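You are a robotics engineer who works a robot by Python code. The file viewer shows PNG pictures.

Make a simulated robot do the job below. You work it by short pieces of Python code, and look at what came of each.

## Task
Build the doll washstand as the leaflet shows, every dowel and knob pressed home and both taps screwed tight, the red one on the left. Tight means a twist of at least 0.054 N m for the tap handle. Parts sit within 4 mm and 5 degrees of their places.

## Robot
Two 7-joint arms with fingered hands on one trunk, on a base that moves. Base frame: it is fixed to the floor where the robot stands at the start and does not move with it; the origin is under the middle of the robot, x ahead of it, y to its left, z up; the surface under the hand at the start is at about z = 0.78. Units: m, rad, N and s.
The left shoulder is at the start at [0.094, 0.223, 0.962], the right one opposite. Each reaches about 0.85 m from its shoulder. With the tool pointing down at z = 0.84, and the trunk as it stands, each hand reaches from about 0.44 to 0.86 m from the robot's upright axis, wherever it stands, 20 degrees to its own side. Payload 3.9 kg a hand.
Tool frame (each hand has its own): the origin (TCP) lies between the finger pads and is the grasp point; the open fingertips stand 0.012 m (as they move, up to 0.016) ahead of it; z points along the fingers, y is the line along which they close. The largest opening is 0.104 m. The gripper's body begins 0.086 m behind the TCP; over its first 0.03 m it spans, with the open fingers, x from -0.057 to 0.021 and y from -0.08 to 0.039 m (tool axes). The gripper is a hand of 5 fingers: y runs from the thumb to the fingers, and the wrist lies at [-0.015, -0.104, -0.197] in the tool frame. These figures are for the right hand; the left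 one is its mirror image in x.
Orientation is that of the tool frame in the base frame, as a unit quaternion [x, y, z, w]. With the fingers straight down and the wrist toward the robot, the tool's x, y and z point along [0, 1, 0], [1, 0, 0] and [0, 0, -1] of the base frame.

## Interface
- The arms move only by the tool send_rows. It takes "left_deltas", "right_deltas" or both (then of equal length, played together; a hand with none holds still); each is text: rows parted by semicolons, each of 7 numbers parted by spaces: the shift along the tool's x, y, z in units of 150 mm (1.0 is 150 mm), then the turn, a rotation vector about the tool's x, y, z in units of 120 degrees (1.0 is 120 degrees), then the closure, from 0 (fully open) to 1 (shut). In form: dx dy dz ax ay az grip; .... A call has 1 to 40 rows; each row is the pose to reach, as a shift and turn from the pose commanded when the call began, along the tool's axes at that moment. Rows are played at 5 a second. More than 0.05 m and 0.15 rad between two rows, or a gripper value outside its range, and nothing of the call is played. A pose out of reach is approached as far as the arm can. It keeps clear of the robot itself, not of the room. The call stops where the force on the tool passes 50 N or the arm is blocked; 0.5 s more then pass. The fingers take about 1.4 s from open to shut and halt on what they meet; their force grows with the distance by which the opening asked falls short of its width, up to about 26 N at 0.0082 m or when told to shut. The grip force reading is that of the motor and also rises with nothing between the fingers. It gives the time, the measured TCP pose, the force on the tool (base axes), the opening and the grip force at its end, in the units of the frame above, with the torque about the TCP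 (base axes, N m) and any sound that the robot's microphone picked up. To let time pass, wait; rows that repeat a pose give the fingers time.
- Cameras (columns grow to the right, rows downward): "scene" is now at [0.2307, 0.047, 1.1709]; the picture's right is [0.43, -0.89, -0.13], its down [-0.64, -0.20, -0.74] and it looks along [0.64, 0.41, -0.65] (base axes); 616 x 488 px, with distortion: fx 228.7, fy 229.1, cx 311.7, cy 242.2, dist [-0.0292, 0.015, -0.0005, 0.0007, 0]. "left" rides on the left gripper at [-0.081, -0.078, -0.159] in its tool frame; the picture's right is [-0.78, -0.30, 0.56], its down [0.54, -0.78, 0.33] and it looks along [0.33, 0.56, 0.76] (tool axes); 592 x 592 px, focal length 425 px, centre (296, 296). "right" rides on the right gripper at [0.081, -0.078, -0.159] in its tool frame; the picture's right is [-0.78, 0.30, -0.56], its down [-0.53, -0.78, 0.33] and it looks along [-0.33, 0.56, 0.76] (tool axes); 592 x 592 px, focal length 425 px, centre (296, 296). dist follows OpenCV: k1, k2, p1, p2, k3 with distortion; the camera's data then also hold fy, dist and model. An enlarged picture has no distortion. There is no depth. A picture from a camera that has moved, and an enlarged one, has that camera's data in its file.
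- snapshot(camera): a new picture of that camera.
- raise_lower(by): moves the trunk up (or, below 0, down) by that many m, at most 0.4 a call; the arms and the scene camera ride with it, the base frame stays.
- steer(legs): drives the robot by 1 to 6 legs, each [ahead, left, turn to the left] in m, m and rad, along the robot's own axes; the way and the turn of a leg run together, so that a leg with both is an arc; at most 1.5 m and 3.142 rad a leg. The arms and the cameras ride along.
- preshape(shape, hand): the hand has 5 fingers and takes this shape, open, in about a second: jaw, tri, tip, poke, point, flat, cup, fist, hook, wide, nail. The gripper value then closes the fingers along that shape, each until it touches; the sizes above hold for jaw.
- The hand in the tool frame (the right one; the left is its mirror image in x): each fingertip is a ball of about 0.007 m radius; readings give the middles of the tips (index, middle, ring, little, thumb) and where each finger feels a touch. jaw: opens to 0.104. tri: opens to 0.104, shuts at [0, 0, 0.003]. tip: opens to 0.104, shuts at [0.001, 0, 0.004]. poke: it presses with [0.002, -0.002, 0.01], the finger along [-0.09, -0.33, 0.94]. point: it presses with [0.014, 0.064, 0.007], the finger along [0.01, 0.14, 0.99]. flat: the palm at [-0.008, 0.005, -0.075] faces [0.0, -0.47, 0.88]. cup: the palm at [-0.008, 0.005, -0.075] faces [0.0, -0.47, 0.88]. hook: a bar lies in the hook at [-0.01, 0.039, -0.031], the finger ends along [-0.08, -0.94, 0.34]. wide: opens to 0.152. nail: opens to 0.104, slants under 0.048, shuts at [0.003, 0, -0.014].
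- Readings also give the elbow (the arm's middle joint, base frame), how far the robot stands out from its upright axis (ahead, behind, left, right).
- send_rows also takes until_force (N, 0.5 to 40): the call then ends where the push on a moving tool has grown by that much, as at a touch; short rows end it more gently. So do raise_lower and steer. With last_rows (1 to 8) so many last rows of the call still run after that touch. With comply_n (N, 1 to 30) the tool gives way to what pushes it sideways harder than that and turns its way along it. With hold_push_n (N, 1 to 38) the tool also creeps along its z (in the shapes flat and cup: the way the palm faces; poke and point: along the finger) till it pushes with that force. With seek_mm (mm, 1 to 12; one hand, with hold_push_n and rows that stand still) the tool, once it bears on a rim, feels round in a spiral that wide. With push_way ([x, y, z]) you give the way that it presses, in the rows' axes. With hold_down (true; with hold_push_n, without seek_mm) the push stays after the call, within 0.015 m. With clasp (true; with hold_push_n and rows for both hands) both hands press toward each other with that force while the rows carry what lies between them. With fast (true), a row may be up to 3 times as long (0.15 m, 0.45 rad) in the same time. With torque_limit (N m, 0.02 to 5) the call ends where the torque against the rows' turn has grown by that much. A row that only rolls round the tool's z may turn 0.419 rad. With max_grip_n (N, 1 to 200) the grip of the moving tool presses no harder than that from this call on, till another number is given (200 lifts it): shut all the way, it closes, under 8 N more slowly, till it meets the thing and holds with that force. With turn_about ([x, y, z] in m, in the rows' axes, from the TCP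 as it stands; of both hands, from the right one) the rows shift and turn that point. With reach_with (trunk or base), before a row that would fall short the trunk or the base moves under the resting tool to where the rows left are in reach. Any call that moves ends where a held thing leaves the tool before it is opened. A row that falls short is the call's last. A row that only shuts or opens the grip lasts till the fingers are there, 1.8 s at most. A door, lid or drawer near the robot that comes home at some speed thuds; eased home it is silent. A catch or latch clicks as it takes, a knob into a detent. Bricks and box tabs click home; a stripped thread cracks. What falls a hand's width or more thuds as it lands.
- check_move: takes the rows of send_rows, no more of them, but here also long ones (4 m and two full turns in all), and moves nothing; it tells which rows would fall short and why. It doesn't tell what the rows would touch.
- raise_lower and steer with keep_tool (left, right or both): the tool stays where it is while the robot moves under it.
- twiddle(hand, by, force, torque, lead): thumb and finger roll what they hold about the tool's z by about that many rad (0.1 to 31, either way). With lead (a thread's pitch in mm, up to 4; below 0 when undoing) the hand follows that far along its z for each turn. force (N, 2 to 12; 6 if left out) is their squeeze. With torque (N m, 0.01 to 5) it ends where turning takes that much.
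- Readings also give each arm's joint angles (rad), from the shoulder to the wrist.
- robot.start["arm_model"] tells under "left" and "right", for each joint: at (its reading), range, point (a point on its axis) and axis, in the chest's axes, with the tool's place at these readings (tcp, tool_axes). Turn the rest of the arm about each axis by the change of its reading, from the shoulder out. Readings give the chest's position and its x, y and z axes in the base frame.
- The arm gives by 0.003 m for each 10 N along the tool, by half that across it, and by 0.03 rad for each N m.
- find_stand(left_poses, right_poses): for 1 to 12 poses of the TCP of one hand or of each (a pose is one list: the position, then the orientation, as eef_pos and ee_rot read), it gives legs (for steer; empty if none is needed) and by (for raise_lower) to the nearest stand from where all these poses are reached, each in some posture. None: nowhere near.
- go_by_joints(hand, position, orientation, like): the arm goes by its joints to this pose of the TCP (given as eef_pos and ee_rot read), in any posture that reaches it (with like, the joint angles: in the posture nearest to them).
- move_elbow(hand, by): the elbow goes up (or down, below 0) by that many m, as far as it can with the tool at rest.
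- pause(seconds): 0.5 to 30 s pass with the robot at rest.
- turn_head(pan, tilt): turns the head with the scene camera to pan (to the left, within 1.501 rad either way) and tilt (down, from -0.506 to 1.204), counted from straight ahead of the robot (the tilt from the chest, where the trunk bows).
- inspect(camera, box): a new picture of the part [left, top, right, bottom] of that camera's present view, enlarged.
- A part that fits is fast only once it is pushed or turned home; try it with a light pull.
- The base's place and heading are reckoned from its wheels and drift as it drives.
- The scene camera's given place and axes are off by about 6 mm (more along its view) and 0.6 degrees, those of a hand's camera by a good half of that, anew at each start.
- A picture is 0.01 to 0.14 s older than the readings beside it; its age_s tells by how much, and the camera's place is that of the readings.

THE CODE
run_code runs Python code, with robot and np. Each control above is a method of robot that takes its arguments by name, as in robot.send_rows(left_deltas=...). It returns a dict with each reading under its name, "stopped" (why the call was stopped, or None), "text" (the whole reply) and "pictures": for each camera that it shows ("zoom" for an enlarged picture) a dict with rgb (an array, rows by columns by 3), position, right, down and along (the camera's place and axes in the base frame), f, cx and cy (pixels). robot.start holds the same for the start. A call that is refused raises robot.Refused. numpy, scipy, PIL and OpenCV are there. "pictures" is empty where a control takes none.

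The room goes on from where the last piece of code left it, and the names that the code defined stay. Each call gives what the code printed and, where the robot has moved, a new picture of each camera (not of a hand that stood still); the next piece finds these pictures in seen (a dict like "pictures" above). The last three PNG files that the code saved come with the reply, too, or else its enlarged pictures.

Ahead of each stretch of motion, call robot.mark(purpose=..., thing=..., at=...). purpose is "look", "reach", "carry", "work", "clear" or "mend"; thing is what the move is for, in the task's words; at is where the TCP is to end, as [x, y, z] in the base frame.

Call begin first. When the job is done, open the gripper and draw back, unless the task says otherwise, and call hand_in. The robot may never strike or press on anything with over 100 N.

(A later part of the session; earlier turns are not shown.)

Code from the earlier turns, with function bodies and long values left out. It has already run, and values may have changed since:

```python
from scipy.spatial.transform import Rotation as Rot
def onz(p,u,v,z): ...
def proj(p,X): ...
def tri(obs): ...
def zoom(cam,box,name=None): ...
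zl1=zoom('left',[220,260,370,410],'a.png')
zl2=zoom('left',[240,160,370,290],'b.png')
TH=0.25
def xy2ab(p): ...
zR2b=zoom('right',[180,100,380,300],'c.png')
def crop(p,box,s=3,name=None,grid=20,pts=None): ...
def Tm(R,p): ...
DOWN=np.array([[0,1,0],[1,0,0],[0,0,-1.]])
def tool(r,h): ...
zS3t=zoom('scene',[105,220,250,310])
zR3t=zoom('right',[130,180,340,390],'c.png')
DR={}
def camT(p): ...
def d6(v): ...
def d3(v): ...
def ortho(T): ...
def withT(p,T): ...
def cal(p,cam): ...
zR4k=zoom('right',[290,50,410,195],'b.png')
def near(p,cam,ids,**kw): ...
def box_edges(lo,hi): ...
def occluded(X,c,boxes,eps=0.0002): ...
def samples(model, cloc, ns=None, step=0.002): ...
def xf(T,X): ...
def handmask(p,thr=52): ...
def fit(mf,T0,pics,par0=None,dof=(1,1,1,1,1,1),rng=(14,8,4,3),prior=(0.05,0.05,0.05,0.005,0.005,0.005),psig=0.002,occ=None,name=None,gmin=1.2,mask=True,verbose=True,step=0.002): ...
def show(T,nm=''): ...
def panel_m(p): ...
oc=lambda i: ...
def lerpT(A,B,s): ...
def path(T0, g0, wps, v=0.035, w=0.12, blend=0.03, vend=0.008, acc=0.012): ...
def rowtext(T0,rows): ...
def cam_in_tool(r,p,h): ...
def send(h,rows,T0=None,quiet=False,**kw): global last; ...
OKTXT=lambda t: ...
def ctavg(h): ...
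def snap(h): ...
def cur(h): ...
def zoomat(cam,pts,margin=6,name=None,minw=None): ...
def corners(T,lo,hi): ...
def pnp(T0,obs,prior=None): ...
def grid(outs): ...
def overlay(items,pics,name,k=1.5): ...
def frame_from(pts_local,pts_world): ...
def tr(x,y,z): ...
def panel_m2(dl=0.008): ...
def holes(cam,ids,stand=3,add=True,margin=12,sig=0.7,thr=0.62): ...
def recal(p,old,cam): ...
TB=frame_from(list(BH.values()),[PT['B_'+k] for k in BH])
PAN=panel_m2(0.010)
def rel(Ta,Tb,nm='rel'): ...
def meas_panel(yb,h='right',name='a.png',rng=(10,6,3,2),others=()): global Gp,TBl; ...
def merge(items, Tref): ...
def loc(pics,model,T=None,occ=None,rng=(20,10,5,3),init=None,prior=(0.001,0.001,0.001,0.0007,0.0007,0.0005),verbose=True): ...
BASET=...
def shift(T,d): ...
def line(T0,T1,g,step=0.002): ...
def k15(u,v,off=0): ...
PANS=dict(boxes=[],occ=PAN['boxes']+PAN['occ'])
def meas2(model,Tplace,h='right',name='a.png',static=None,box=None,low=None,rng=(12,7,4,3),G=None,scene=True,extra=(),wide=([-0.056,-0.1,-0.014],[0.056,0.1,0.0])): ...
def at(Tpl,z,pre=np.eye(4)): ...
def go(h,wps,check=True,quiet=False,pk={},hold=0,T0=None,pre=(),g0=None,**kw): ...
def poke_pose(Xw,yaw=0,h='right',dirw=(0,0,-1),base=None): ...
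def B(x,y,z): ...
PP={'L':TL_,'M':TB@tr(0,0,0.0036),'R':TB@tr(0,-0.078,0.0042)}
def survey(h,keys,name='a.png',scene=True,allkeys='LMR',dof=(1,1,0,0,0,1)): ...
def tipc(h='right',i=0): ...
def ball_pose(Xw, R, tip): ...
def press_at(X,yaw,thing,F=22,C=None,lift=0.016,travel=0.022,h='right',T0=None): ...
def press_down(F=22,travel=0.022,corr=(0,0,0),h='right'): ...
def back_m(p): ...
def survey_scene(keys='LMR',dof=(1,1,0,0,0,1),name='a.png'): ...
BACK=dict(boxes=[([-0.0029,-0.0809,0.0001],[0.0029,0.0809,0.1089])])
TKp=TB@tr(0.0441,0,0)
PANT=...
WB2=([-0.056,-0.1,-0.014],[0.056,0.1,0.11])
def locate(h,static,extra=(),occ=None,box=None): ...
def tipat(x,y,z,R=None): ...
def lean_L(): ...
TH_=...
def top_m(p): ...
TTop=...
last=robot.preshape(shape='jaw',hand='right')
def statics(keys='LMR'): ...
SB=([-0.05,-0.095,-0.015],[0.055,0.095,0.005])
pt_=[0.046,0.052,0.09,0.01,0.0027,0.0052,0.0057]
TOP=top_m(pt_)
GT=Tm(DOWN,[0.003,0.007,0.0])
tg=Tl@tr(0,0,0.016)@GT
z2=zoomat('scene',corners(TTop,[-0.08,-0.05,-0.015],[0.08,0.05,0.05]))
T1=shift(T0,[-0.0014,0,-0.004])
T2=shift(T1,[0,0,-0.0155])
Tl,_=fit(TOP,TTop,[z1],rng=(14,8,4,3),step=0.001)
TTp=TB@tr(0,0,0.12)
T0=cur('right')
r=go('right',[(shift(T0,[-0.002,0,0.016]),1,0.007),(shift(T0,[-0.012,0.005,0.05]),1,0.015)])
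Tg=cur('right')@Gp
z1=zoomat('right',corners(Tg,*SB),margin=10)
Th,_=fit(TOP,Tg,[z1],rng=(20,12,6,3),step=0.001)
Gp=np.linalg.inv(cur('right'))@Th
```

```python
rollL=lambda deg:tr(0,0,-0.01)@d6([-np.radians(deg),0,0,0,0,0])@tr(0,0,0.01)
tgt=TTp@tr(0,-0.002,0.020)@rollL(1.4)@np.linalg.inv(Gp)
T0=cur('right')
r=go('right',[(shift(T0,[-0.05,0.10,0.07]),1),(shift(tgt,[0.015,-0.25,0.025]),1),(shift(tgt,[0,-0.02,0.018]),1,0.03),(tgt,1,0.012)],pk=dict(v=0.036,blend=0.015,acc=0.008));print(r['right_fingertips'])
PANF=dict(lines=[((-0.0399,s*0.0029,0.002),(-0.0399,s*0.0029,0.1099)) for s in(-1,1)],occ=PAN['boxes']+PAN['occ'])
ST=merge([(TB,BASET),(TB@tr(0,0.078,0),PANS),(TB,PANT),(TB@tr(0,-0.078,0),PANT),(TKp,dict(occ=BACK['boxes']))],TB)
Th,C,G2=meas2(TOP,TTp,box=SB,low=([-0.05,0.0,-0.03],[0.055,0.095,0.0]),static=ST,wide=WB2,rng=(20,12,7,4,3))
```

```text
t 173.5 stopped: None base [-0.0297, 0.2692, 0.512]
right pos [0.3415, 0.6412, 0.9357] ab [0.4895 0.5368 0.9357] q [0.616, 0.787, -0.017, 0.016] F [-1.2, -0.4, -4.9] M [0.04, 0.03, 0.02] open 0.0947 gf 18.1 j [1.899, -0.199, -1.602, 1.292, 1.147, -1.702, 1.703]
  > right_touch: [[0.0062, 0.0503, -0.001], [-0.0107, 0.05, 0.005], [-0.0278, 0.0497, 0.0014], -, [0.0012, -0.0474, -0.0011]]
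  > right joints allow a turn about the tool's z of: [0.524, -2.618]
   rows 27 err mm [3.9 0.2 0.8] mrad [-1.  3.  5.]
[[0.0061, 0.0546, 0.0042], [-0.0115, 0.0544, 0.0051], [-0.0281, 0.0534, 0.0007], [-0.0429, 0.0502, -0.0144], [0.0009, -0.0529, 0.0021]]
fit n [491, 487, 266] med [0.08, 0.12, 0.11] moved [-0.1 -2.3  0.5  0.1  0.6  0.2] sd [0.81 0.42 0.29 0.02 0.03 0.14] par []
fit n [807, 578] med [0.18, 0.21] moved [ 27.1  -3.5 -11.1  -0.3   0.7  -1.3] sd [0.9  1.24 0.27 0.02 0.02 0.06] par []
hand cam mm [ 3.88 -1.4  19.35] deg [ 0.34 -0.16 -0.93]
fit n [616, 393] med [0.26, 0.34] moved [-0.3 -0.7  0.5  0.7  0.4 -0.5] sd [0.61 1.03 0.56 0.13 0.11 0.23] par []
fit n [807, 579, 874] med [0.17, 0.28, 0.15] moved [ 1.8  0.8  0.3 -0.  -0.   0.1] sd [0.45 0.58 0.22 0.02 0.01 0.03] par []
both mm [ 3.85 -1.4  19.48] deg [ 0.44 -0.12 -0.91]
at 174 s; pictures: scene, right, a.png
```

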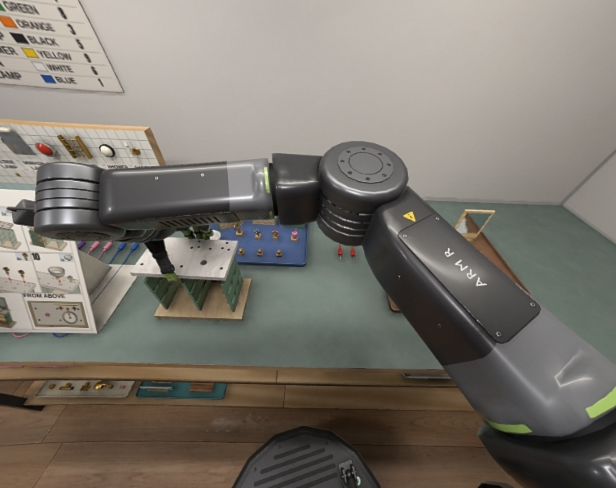

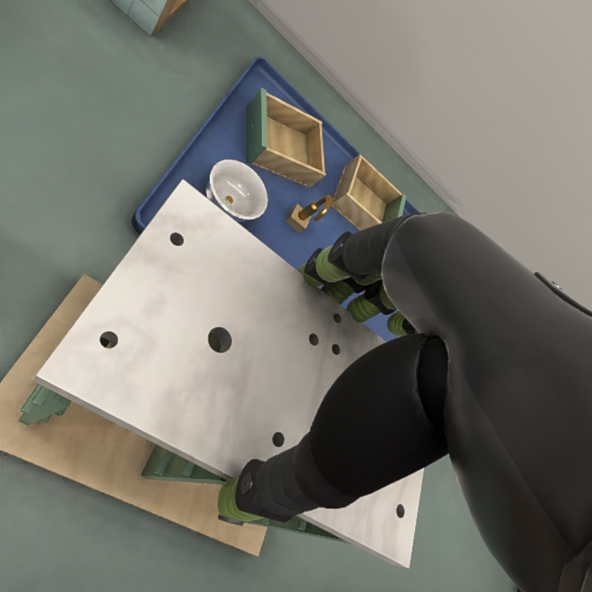

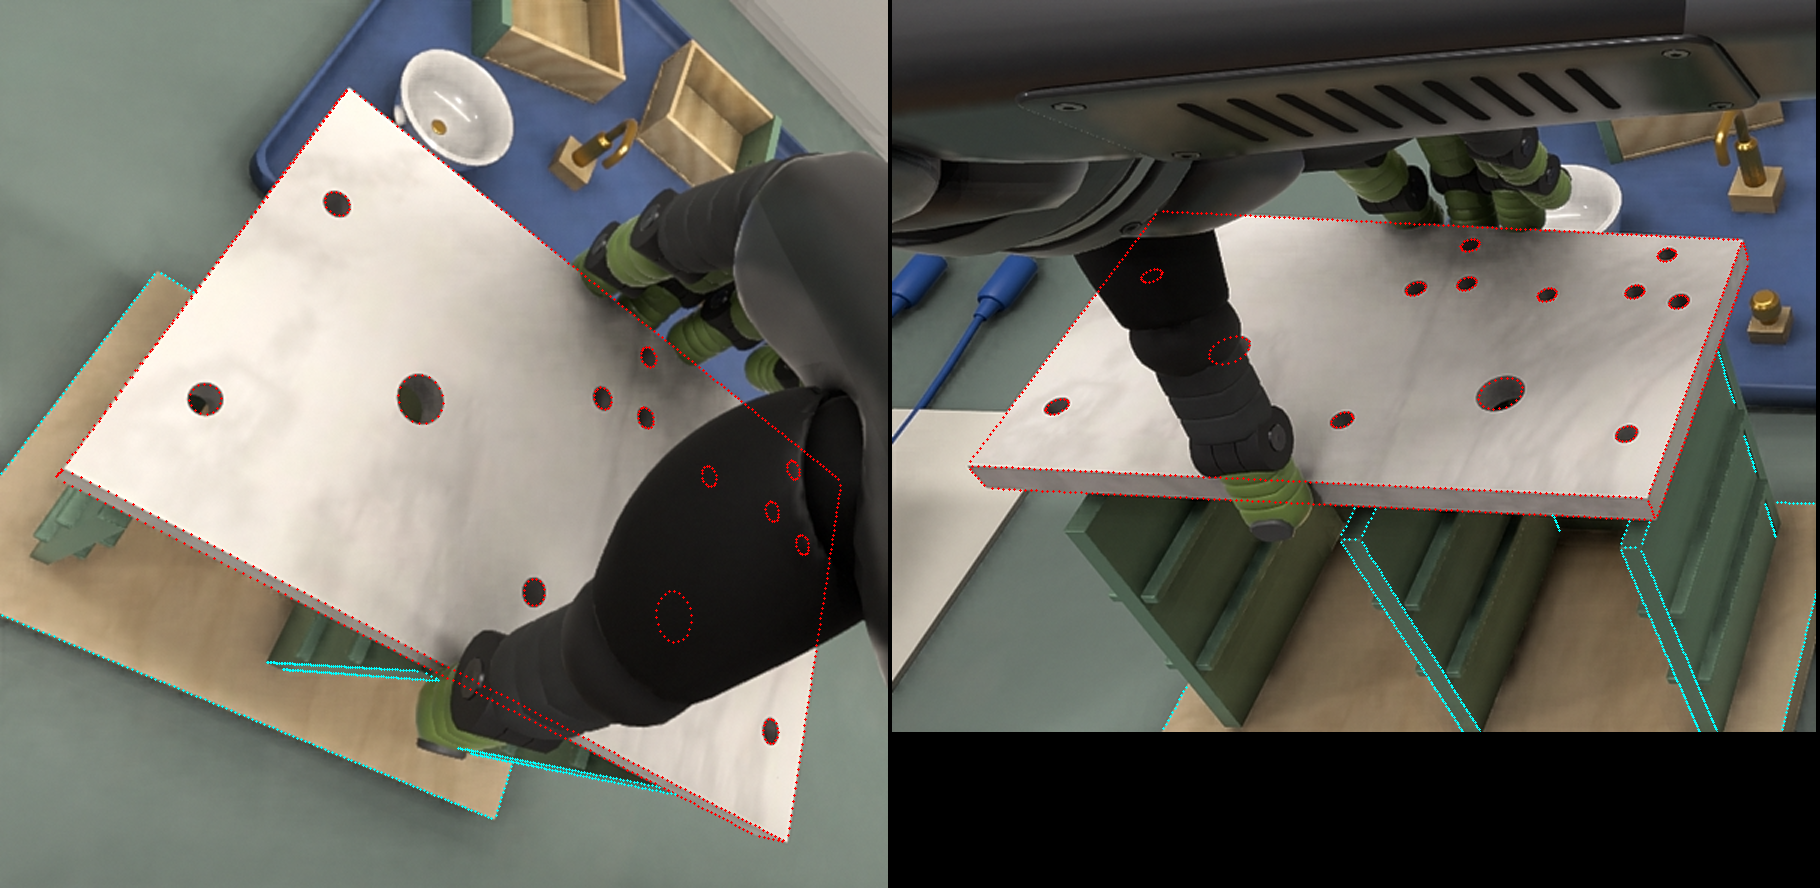

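```python
Gp=G2;T0=cur('right')
def atT(dx,dy,z,roll): return np.linalg.inv(C)@TTp@tr(dx,dy,z)@rollL(roll)@np.linalg.inv(Gp)
T1=atT(0,-0.0019,0.0115,2.2)
r=send('right',[(lerpT(T0,T1,s),1) for s in(0.3,0.65,0.9,1)],T0)
Th,C,G2=meas2(TOP,TTp,box=SB,low=([-0.05,0.0,-0.03],[0.055,0.095,0.0]),static=ST,wide=WB2)
def holes_rel(Th):
    D=np.linalg.inv(TB)@Th
    for k in 'LF LB MF MB RF RB'.split():
        x,y=TH_[k];print(k,((xf(D,np.array([[x,y,-0.01]]))[0]-[x,y,0.11])*1000).round(1),end=' ')
    print()
holes_rel(Th)
za=zoomat('right',[B(-0.025,0.078,0.125)],minw=70,name='b.png')
```

```text
t 174.8 stopped: None base [-0.0297, 0.2692, 0.512]
right pos [0.3352, 0.6399, 0.9265] ab [0.4831 0.5371 0.9265] q [0.608, 0.793, -0.032, 0.035] F [0.4, 0.1, -4.9] M [0.04, 0.0, 0.01] open 0.0947 gf 18.1 j [1.89, -0.225, -1.62, 1.271, 1.148, -1.716, 1.672]
  > right_touch: [[0.0057, 0.0499, -0.0017], [-0.0109, 0.0497, 0.0053], [-0.0277, 0.0506, 0.0011], -, [0.0016, -0.0483, 0.0004]]
  > right joints allow a turn about the tool's z of: [0.349, -2.443]
fit n [319, 317, 229] med [0.09, 0.11, 0.12] moved [ 0.2 -1.9 -0.6 -1.3  0.4  0.7] sd [0.99 0.78 0.37 0.02 0.03 0.14] par []
fit n [811, 579] med [0.22, 0.24] moved [-0.8 -1.6  1.7  0.1 -0.1 -0.2] sd [0.91 1.25 0.27 0.02 0.02 0.06] par []
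hand cam mm [-0.86 -1.86 10.38] deg [-2.42 -0.13  0.25]
fit n [582, 399] med [0.23, 0.31] moved [-0.6 -1.   0.2  0.6  0.3 -0.3] sd [0.81 1.18 0.53 0.13 0.12 0.23] par []
fit n [812, 580, 892] med [0.2, 0.33, 0.22] moved [ 2.7  1.8  0.7 -0.  -0.   0.1] sd [0.44 0.56 0.23 0.02 0.02 0.03] par []
both mm [-0.88 -1.89 10.5 ] deg [-2.27 -0.02  0.29]
LF [-1.3 -2.5  7.4] LB [-1.3 -2.2  7.4] MF [-0.9 -2.4 10.5] MB [-0.9 -2.2 10.5] RF [-0.5 -2.3 13.6] RB [-0.5 -2.1 13.6]
at 175 s; pictures: scene, right, a.png, b.png
```

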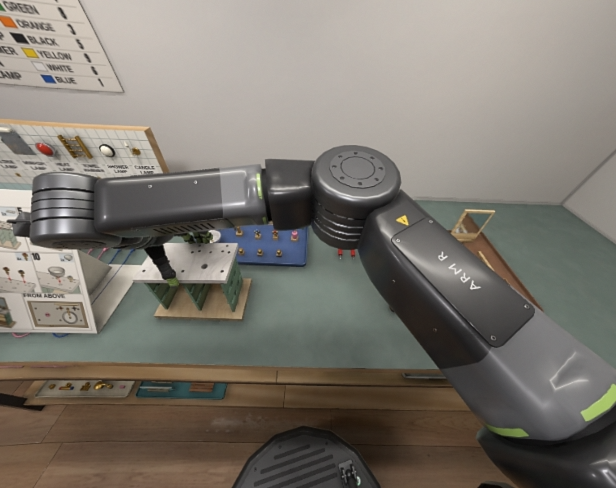

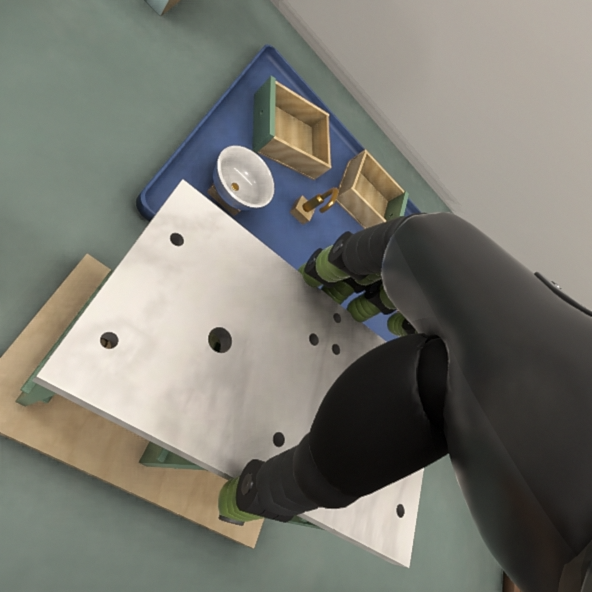

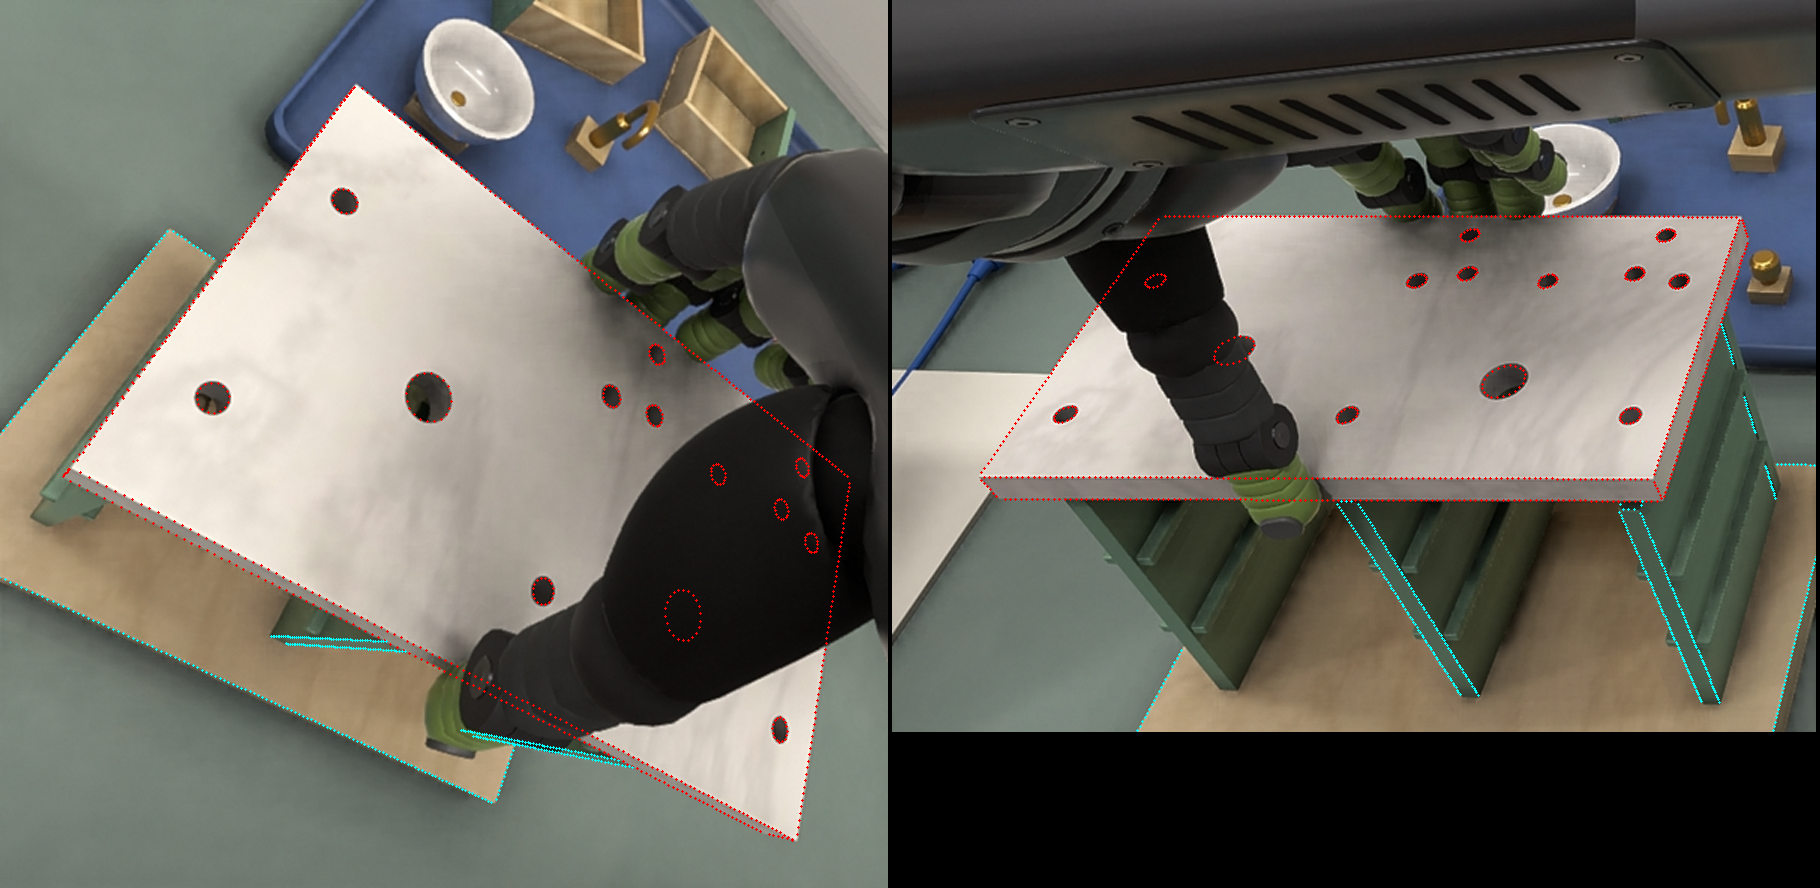

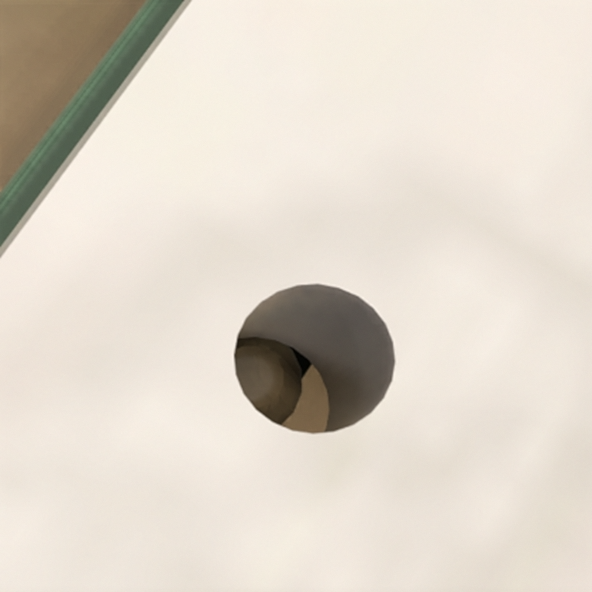

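```python
zl=withT(za,C@camT(za));TBi=np.linalg.inv(TB)
for h_ in(0.116,0.117): print('dowel',xf(TBi,onz(zl,249,379,TB[2,3]+h_)[None])[0]*1000)
print('hole bottom px',proj(zl,xf(Th,np.array([[-0.025,0.078,-0.01]]))),'top px',proj(zl,xf(Th,np.array([[-0.025,0.078,0]]))))
m=dict(circles=[((-0.025,0.078,z),(0,0,1),0.0027) for z in(0,-0.01)])
overlay([(Th,m),(PP['L'],dict(circles=[((-0.025,0,0.116),(0,0,1),0.0025),((-0.025,0,0.117),(0,0,1),0.0015)]))],[zl],'a.png')
```

```text
dowel [-24.8916  76.0023 116.    ]
dowel [-25.2028  76.1339 117.    ]
hole bottom px [[250.2565 405.1972]] top px [[313.755  355.5426]]
at 175 s; pictures: a.png
```

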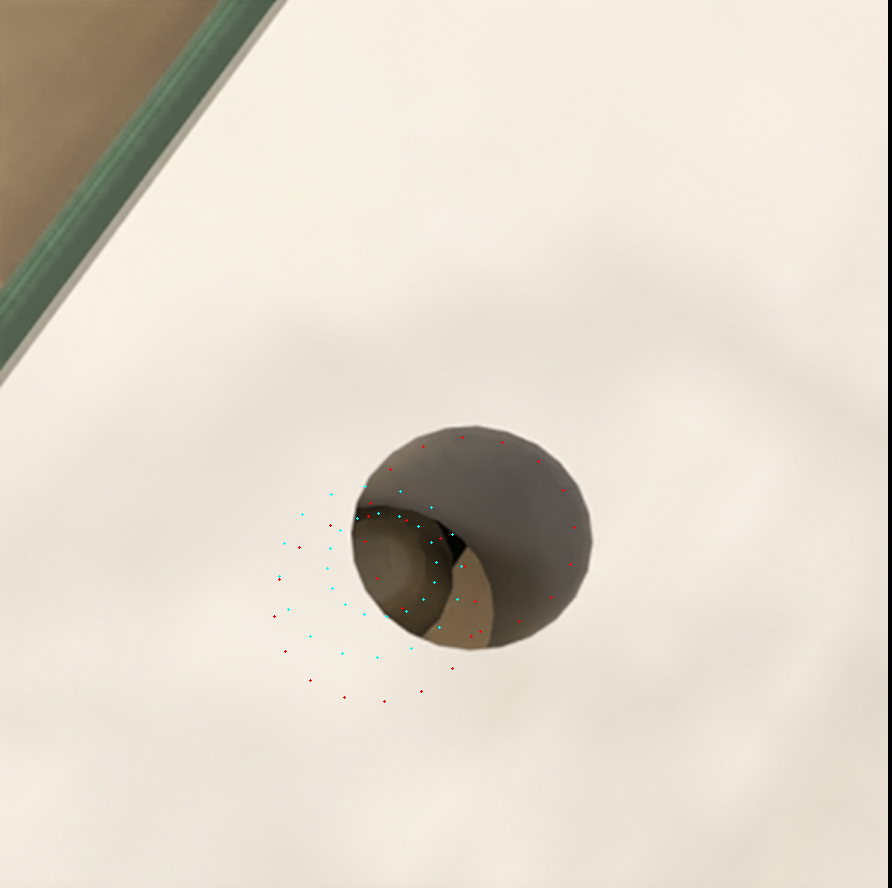

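```python
Gp=G2;T0=cur('right')
robot.mark(purpose='work',thing='top slab',at=list(map(float,atT(0,0,0,0)[:3,3])))
seq=[(0,-0.0019,0.0108,2.3),(0,-0.0019,0.0104,2.3),(0,-0.0019,0.009,2.3),(0,-0.0019,0.0077,2.3),(0,-0.001,0.0077,2.3),(0,0,0.0077,2.3),(0,0,0.0075,2.2),(0,0,0.0063,1.6),(0,0,0.005,0.9),(0,0,0.0038,0.3),(0,0,0.0025,0),(0,0,0.001,0),(0,0,-0.0005,0),(0,0,-0.002,0)]
r=send('right',[(atT(*s),1) for s in seq],T0,until_force=6)
Th,C,G2=meas2(TOP,TTp,box=SB,low=([-0.05,0.0,-0.03],[0.055,0.095,0.0]),static=ST,wide=WB2);holes_rel(Th)
za=zoomat('right',[B(-0.025,0.078,0.122)],minw=70,name='b.png')
```

```text
t 177.9 stopped: None base [-0.0297, 0.2692, 0.512]
right pos [0.338, 0.6423, 0.9143] ab [0.4864 0.5387 0.9143] q [0.61, 0.792, -0.022, 0.02] F [-1.5, 0.1, -1.4] M [0.06, -0.01, -0.06] open 0.0947 gf 18.0 j [1.862, -0.209, -1.623, 1.293, 1.122, -1.688, 1.707]
  > right_touch: [[0.0063, 0.0503, -0.0014], [-0.0109, 0.0502, 0.0048], [-0.0269, 0.05, 0.0014], -, [-0.0008, -0.048, 0.0003]]
  > right joints allow a turn about the tool's z of: [0.524, -2.618]
fit n [345, 343, 226] med [0.1, 0.11, 0.14] moved [ 2.9 -2.4 -2.3 -0.4  0.3  0.9] sd [1.88 1.07 0.35 0.03 0.03 0.15] par []
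fit n [807, 590] med [0.2, 0.23] moved [ 0.1 -5.5  5.   0.  -0.4  0.1] sd [0.91 1.3  0.27 0.02 0.02 0.06] par []
hand cam mm [ 0.1   0.01 -0.33] deg [-0.24 -0.14  0.36]
fit n [546, 379] med [0.28, 0.37] moved [ 0.5  0.3 -0.2  0.9  0.7 -1. ] sd [0.93 1.06 0.53 0.16 0.14 0.31] par []
fit n [807, 591, 877] med [0.23, 0.34, 0.26] moved [ 2.8  2.4  0.7 -0.   0.   0.2] sd [0.55 0.66 0.24 0.02 0.02 0.03] par []
both mm [ 0.06  0.02 -0.11] deg [-0.08 -0.    0.4 ]
LF [-0.5 -0.2 -0.2] LB [-0.5  0.2 -0.2] MF [ 0.1 -0.2 -0.1] MB [ 0.1  0.2 -0.1] RF [ 0.6 -0.2 -0. ] RB [ 0.6  0.2 -0. ]
at 178 s; pictures: scene, right, a.png, b.png
```

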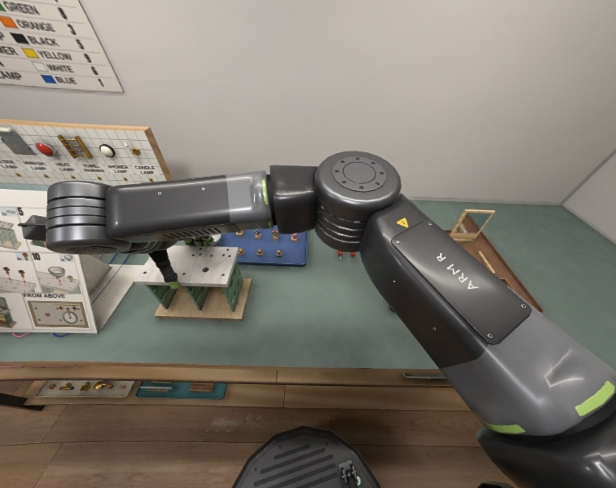

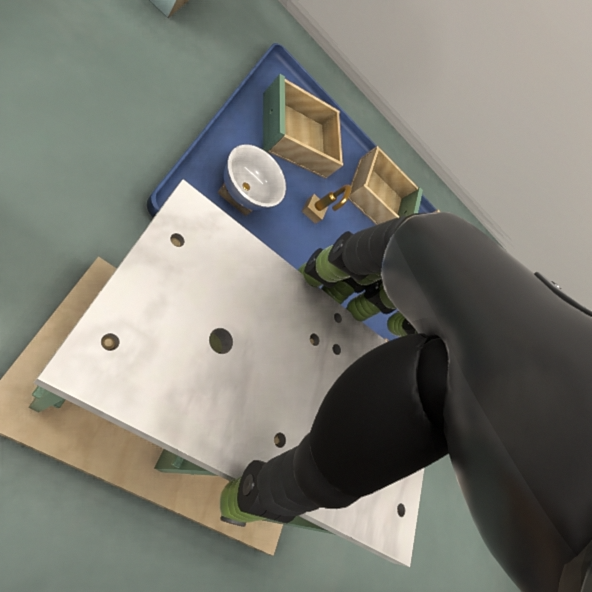

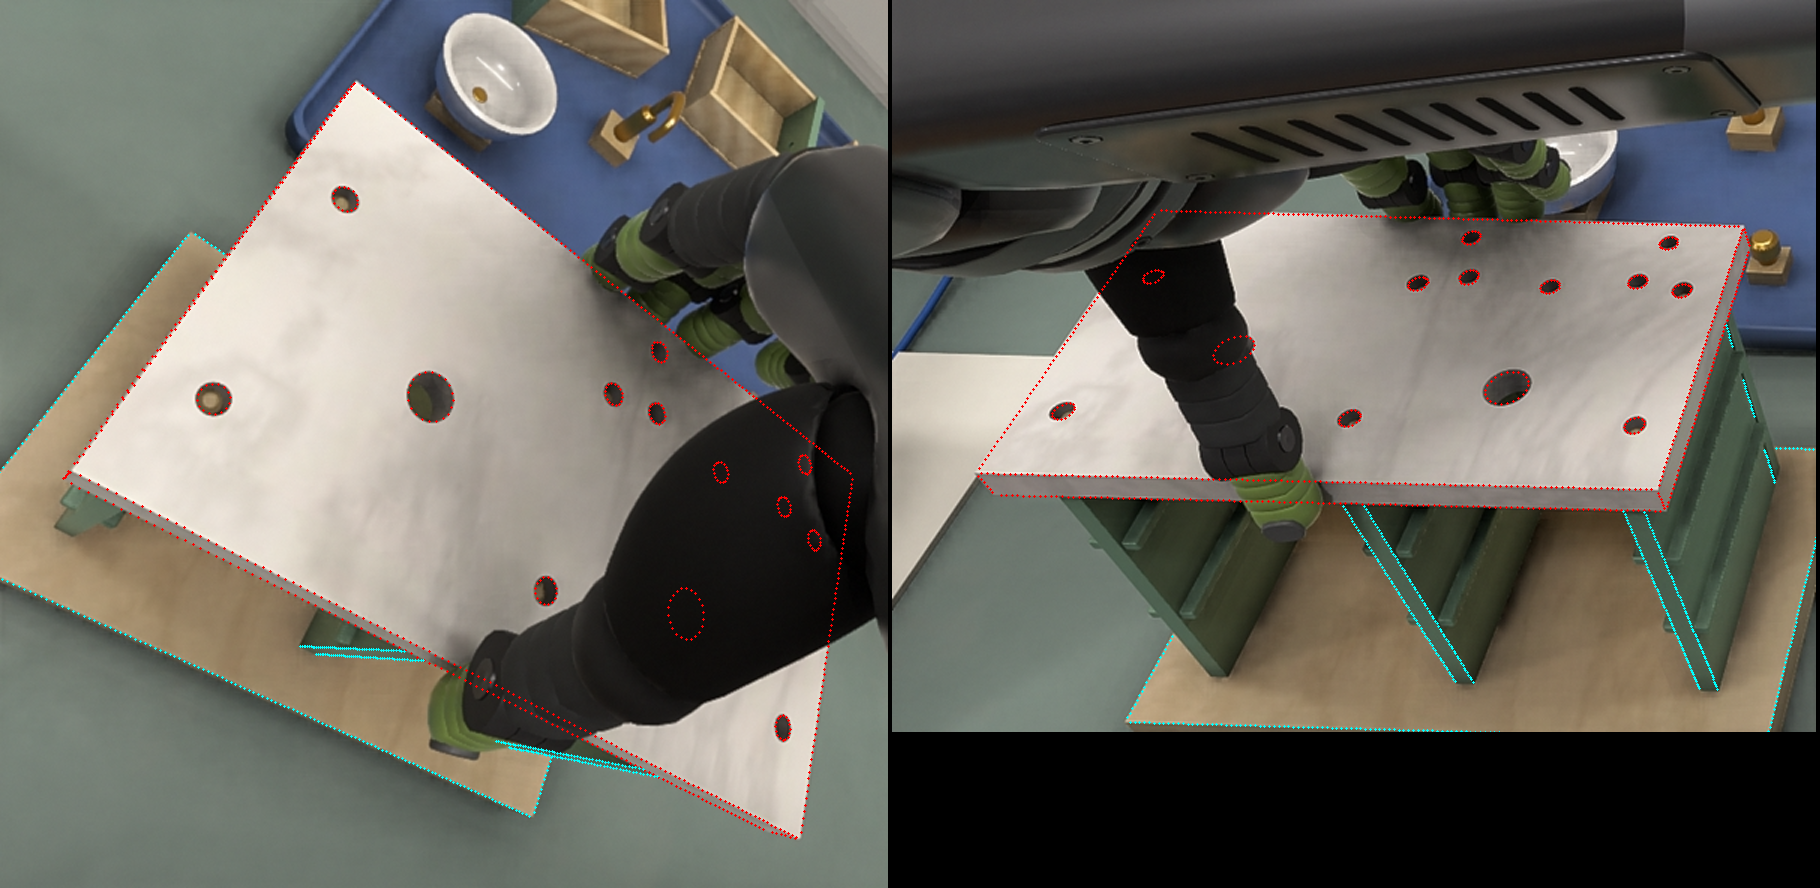

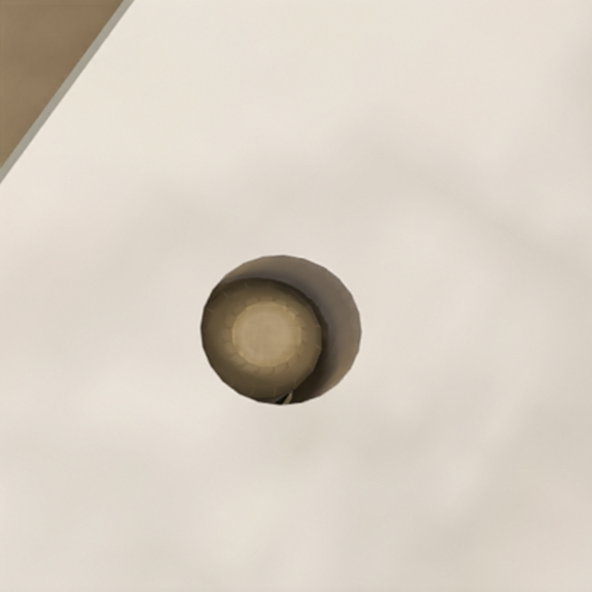

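```python
T0=cur('right');r=send('right',line(T0,shift(T0,[0,0,-0.012]),1,0.002),T0,until_force=15);print(r['right_fingertips'])
Th,C,G2=meas2(TOP,TTp,box=SB,low=([-0.05,0.0,-0.03],[0.055,0.095,0.0]),static=ST,wide=WB2,G=np.linalg.inv(C@cur('right'))@Th,name='c.png');holes_rel(Th)
zD=cal(zoom('right',[245,65,420,240],'a.png'),'right');zD=withT(zD,C@camT(zD))
crop(cal(zR3t,'right'),[130,10,592,480],2,'b.png');
```

```text
t 179.7 stopped: stopped in row 6 (right hand): the force on the tool changed by as much as was asked; the commanded pose now lies on the row's line, as far along as the tool got base [-0.0297, 0.2692, 0.512]
right pos [0.3379, 0.6425, 0.9139] ab [0.4864 0.5389 0.9139] q [0.609, 0.792, -0.02, 0.019] F [0.2, 0.4, -0.2] M [0.02, 0.1, 0.04] open 0.0944 gf 18.2 j [1.859, -0.208, -1.62, 1.299, 1.114, -1.689, 1.71]
  > right_touch: [[0.0058, 0.0508, -0.0008], [-0.0108, 0.0498, 0.0045], [-0.0276, 0.0498, 0.0004], -, [0.0003, -0.0478, 0.0]]
  > right joints allow a turn about the tool's z of: [0.524, -2.618]
  > stopped in row 6 (right hand): the force on the tool changed by as much as was asked; the commanded pose now lies on the row's line, as far along as the tool got
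[[0.0061, 0.0546, 0.0042], [-0.0115, 0.0544, 0.0051], [-0.027, 0.0545, 0.0006], [-0.0429, 0.0502, -0.0144], [0.0005, -0.0528, 0.0031]]
fit n [354, 351, 223] med [0.13, 0.12, 0.15] moved [ 4.3 -0.1 -3.1 -1.  -1.4  0.6] sd [1.56 0.8  0.37 0.02 0.03 0.15] par []
fit n [808, 594] med [0.18, 0.26] moved [-2.6 -1.9 -2.  -0.6 -0.9 -0.5] sd [0.9  1.26 0.27 0.02 0.02 0.06] par []
hand cam mm [-0.2   0.93 -0.31] deg [-0.31 -0.24  0.34]
fit n [547, 360] med [0.32, 0.45] moved [-2.1 -0.4 -1.8  0.6  0.4 -0.4] sd [1.26 1.36 0.71 0.18 0.17 0.35] par []
fit n [807, 591, 882] med [0.28, 0.38, 0.76] moved [ 5.6  6.6  1.8 -0.  -0.1  0.2] sd [0.6  0.68 0.3  0.02 0.02 0.04] par []
both mm [-0.2   0.81 -0.07] deg [0.01 0.14 0.44]
LF [-0.8  0.6  0. ] LB [-0.8  1.  -0.1] MF [-0.2  0.6 -0. ] MB [-0.2  1.  -0.1] RF [ 0.4  0.6 -0. ] RB [ 0.4  1.  -0.1]
at 180 s; pictures: scene, c.png, a.png, b.png
```

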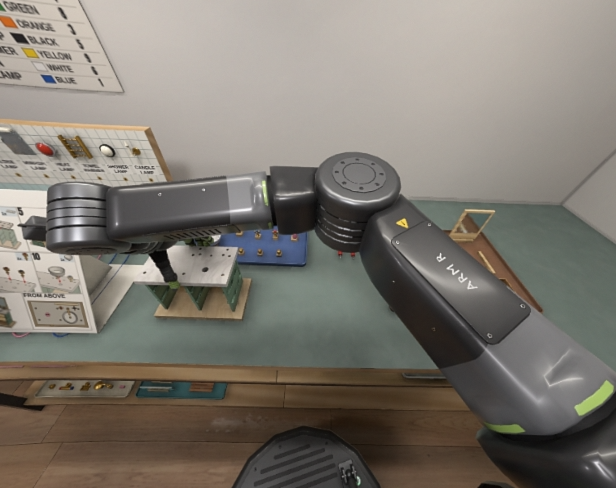

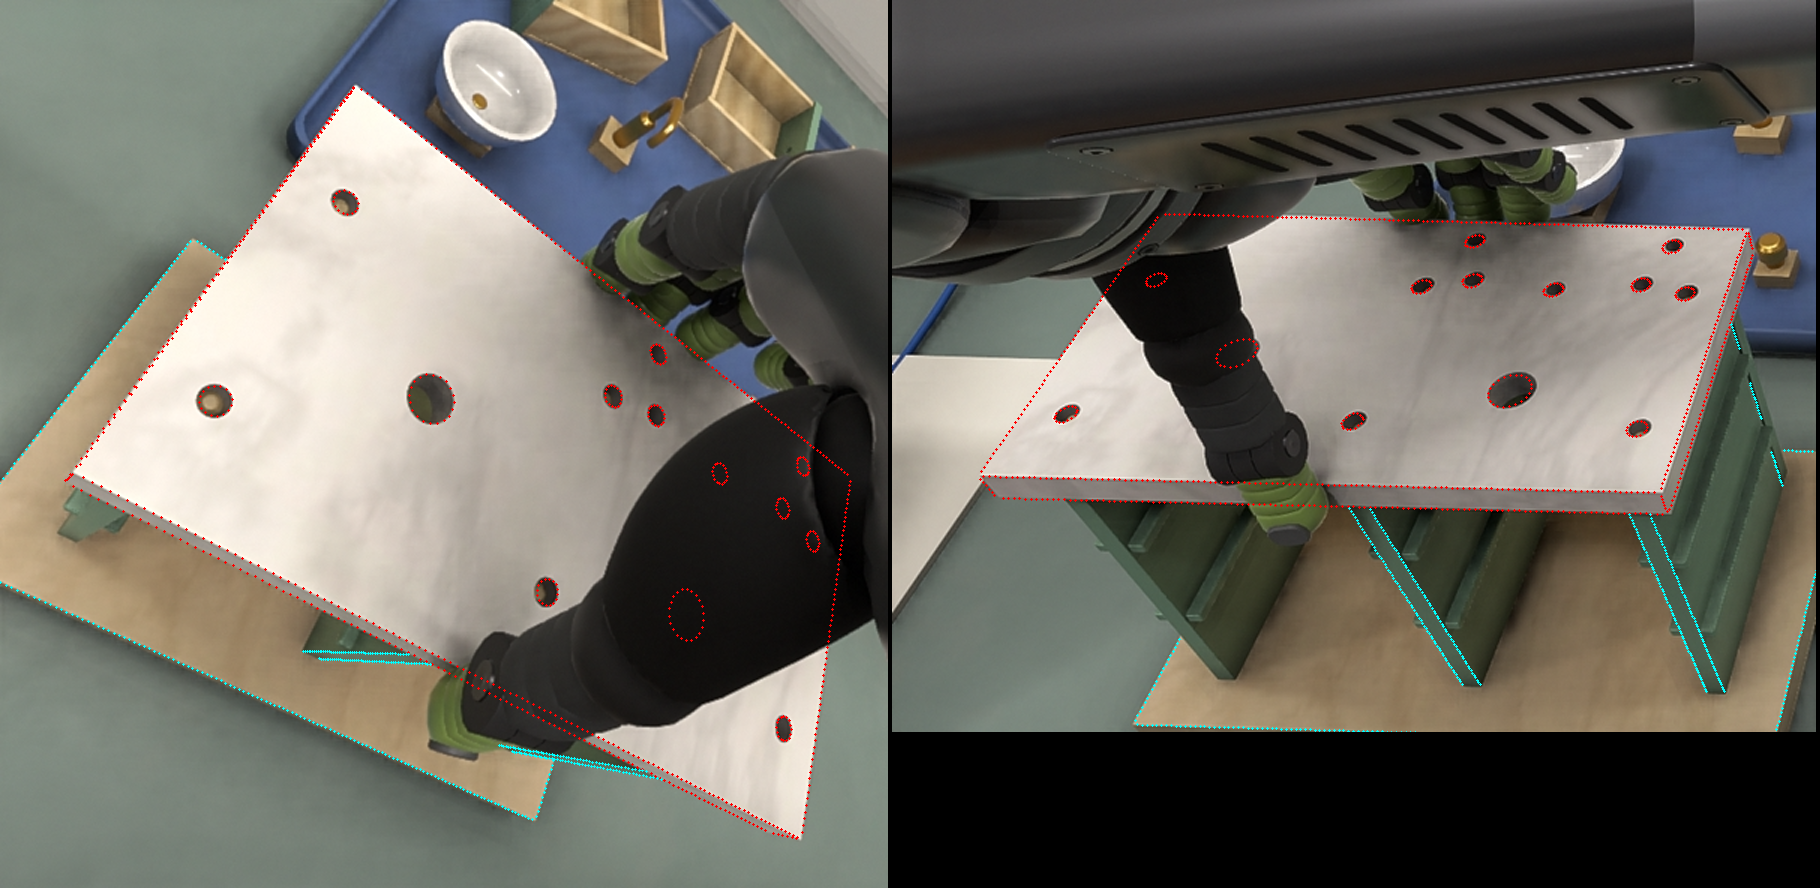

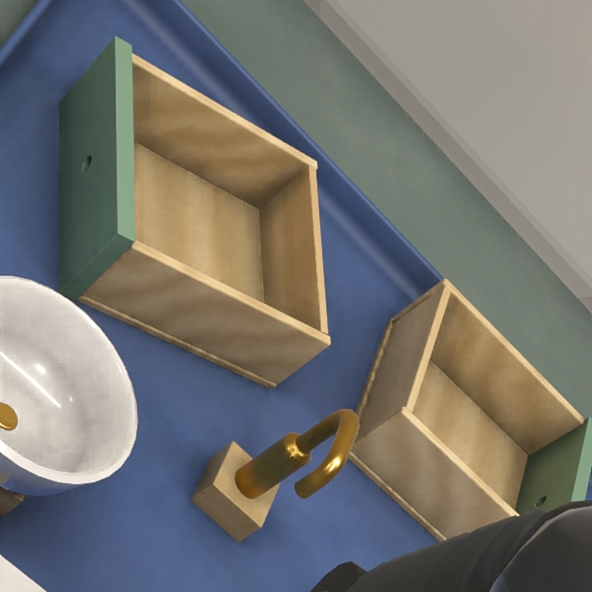

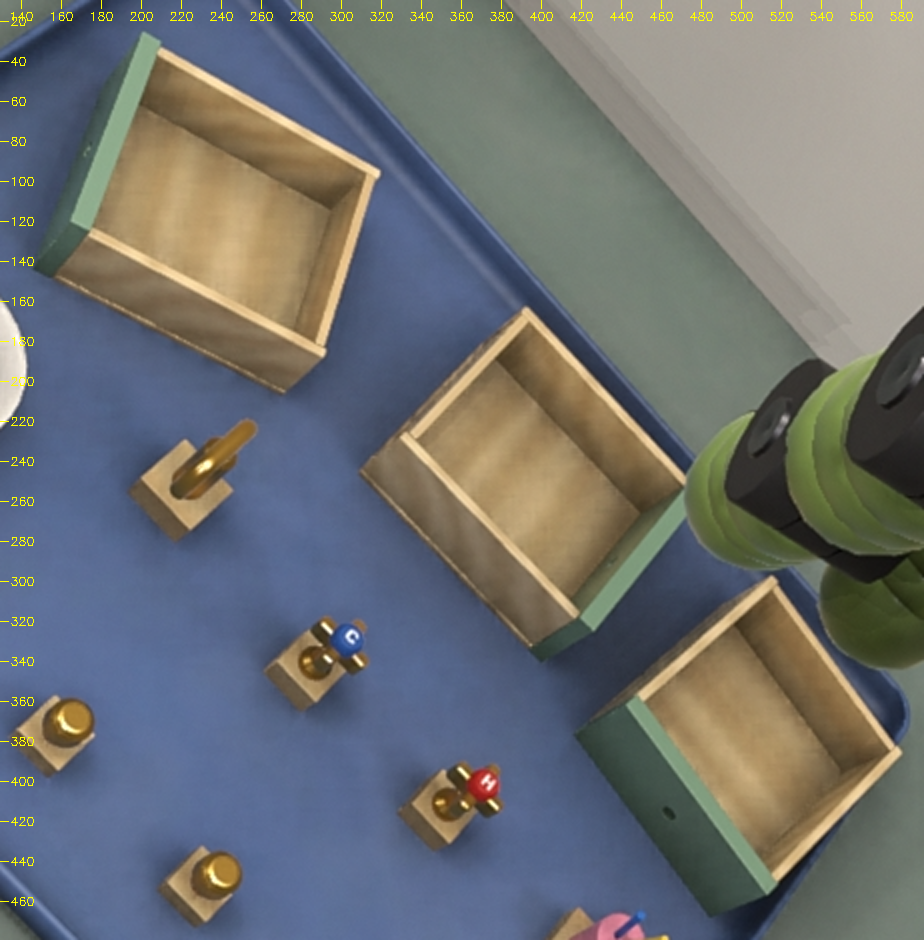

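```python
zR3tc=cal(zR3t,'right');zR2bc=withT(zR2b,d3(DR[2])@camT(cal(zR2b,'right')));zR4kc=cal(zR4k,'right');zl2c=withT(zl2,d3(DR[0])@camT(cal(zl2,'left')));zl1c=withT(zl1,d3(DR[0])@camT(cal(zl1,'left')));zS3tc=cal(zS3t,'scene')
D1={'front top far':[(zD,116,37),(zR3tc,201,26),(zR2bc,234,92)],'front top near':[(zD,118,232),(zR3tc,165,119),(zR2bc,233,199)],'front bot near':[(zD,60,294),(zR3tc,146,143),(zR2bc,205,229)],
'back top far':[(zD,318,163),(zR3tc,319,95),(zR2bc,357,150)],'back top near':[(zD,330,344),(zR3tc,292,186),(zR2bc,361,253)],'back bot near':[(zD,275,388),(zR3tc,272,206),(zR2bc,334,278)],'hole':[(zD,87,163),(zR3tc,173,85),(zR2bc,220,160)]}
Q={}
for k,o in D1.items():
    X,e=tri(o);Q[k]=X;print(k,xy2ab(X),e)
def drawer_m(p):
    tf,wf,hf,wb,L,hb,hz=p;t=0.0022
    return dict(boxes=[([0,-wf,0],[tf,wf,hf]),([tf,-wb,0.0005],[L,-wb+t,hb]),([tf,wb-t,0.0005],[L,wb,hb])],lines=[((L,-wb+t,hb),(L,wb-t,hb)),((L-t,-wb+t,hb),(L-t,wb-t,hb))],occ=[([L-t,-wb,0],[L,wb,hb]),([tf,-wb,0],[L,wb,0.002])],circles=[((0,0,hz),(1,0,0),0.0022)])
fc=(Q['front top far']+Q['front top near'])/2;bc=(Q['back top far']+Q['back top near'])/2;th=np.arctan2(*(bc-fc)[[1,0]])
print(np.linalg.norm(Q['front top far']-Q['front top near']),np.linalg.norm(Q['back top far']-Q['back top near']),np.linalg.norm((bc-fc)[:2]),np.degrees(th-TH))
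TD={1:Tm(Rot.from_euler('z',th).as_matrix(),[fc[0],fc[1],0.783])}
TD[1],pd_=fit(drawer_m,TD[1],[zD,zR3tc,zR2bc,zS3tc],[0.005,0.035,fc[2]-0.783,0.033,np.linalg.norm((bc-fc)[:2]),bc[2]-0.783,0.016],dof=(0,0,1,1,1,1),rng=(8,5,3),step=0.001,mask=False);show(TD[1])
overlay([(TD[1],drawer_m(pd_))],[zD,zR3tc],'a.png')
```

```text
front top far [0.7935 0.6038 0.818 ] [0.0007, 0.0005, 0.0009]
front top near [0.7314 0.576  0.8173] [0.0005, 0.0002, 0.0005]
front bot near [0.7313 0.5759 0.7885] [0.0011, 0.0003, 0.0009]
back top far [0.8251 0.5321 0.8168] [0.0006, 0.0008, 0.0011]
back top near [0.7648 0.5037 0.8147] [0.0004, 0.0009, 0.0008]
back bot near [0.7638 0.5035 0.7895] [0.0002, 0.0005, 0.0004]
hole [0.7616 0.59   0.804 ] [0.0007, 0.0003, 0.001]
0.06808885660170247 0.0666411713923084 0.07901183367756842 -65.72572781817367
fit n [846, 854, 851, 800] med [0.58, 1.29, 0.9, 0.66] moved [0.  0.  1.4 1.1 2.5 2.5] sd [0.   0.   0.86 0.04 0.07 0.08] par [ 6.01 34.97 29.25 34.81 79.14 27.33 12.46]
 ab [0.7652 0.5899 0.7855] rpy [  0.     0.   -65.65]
at 180 s; pictures: a.png
```

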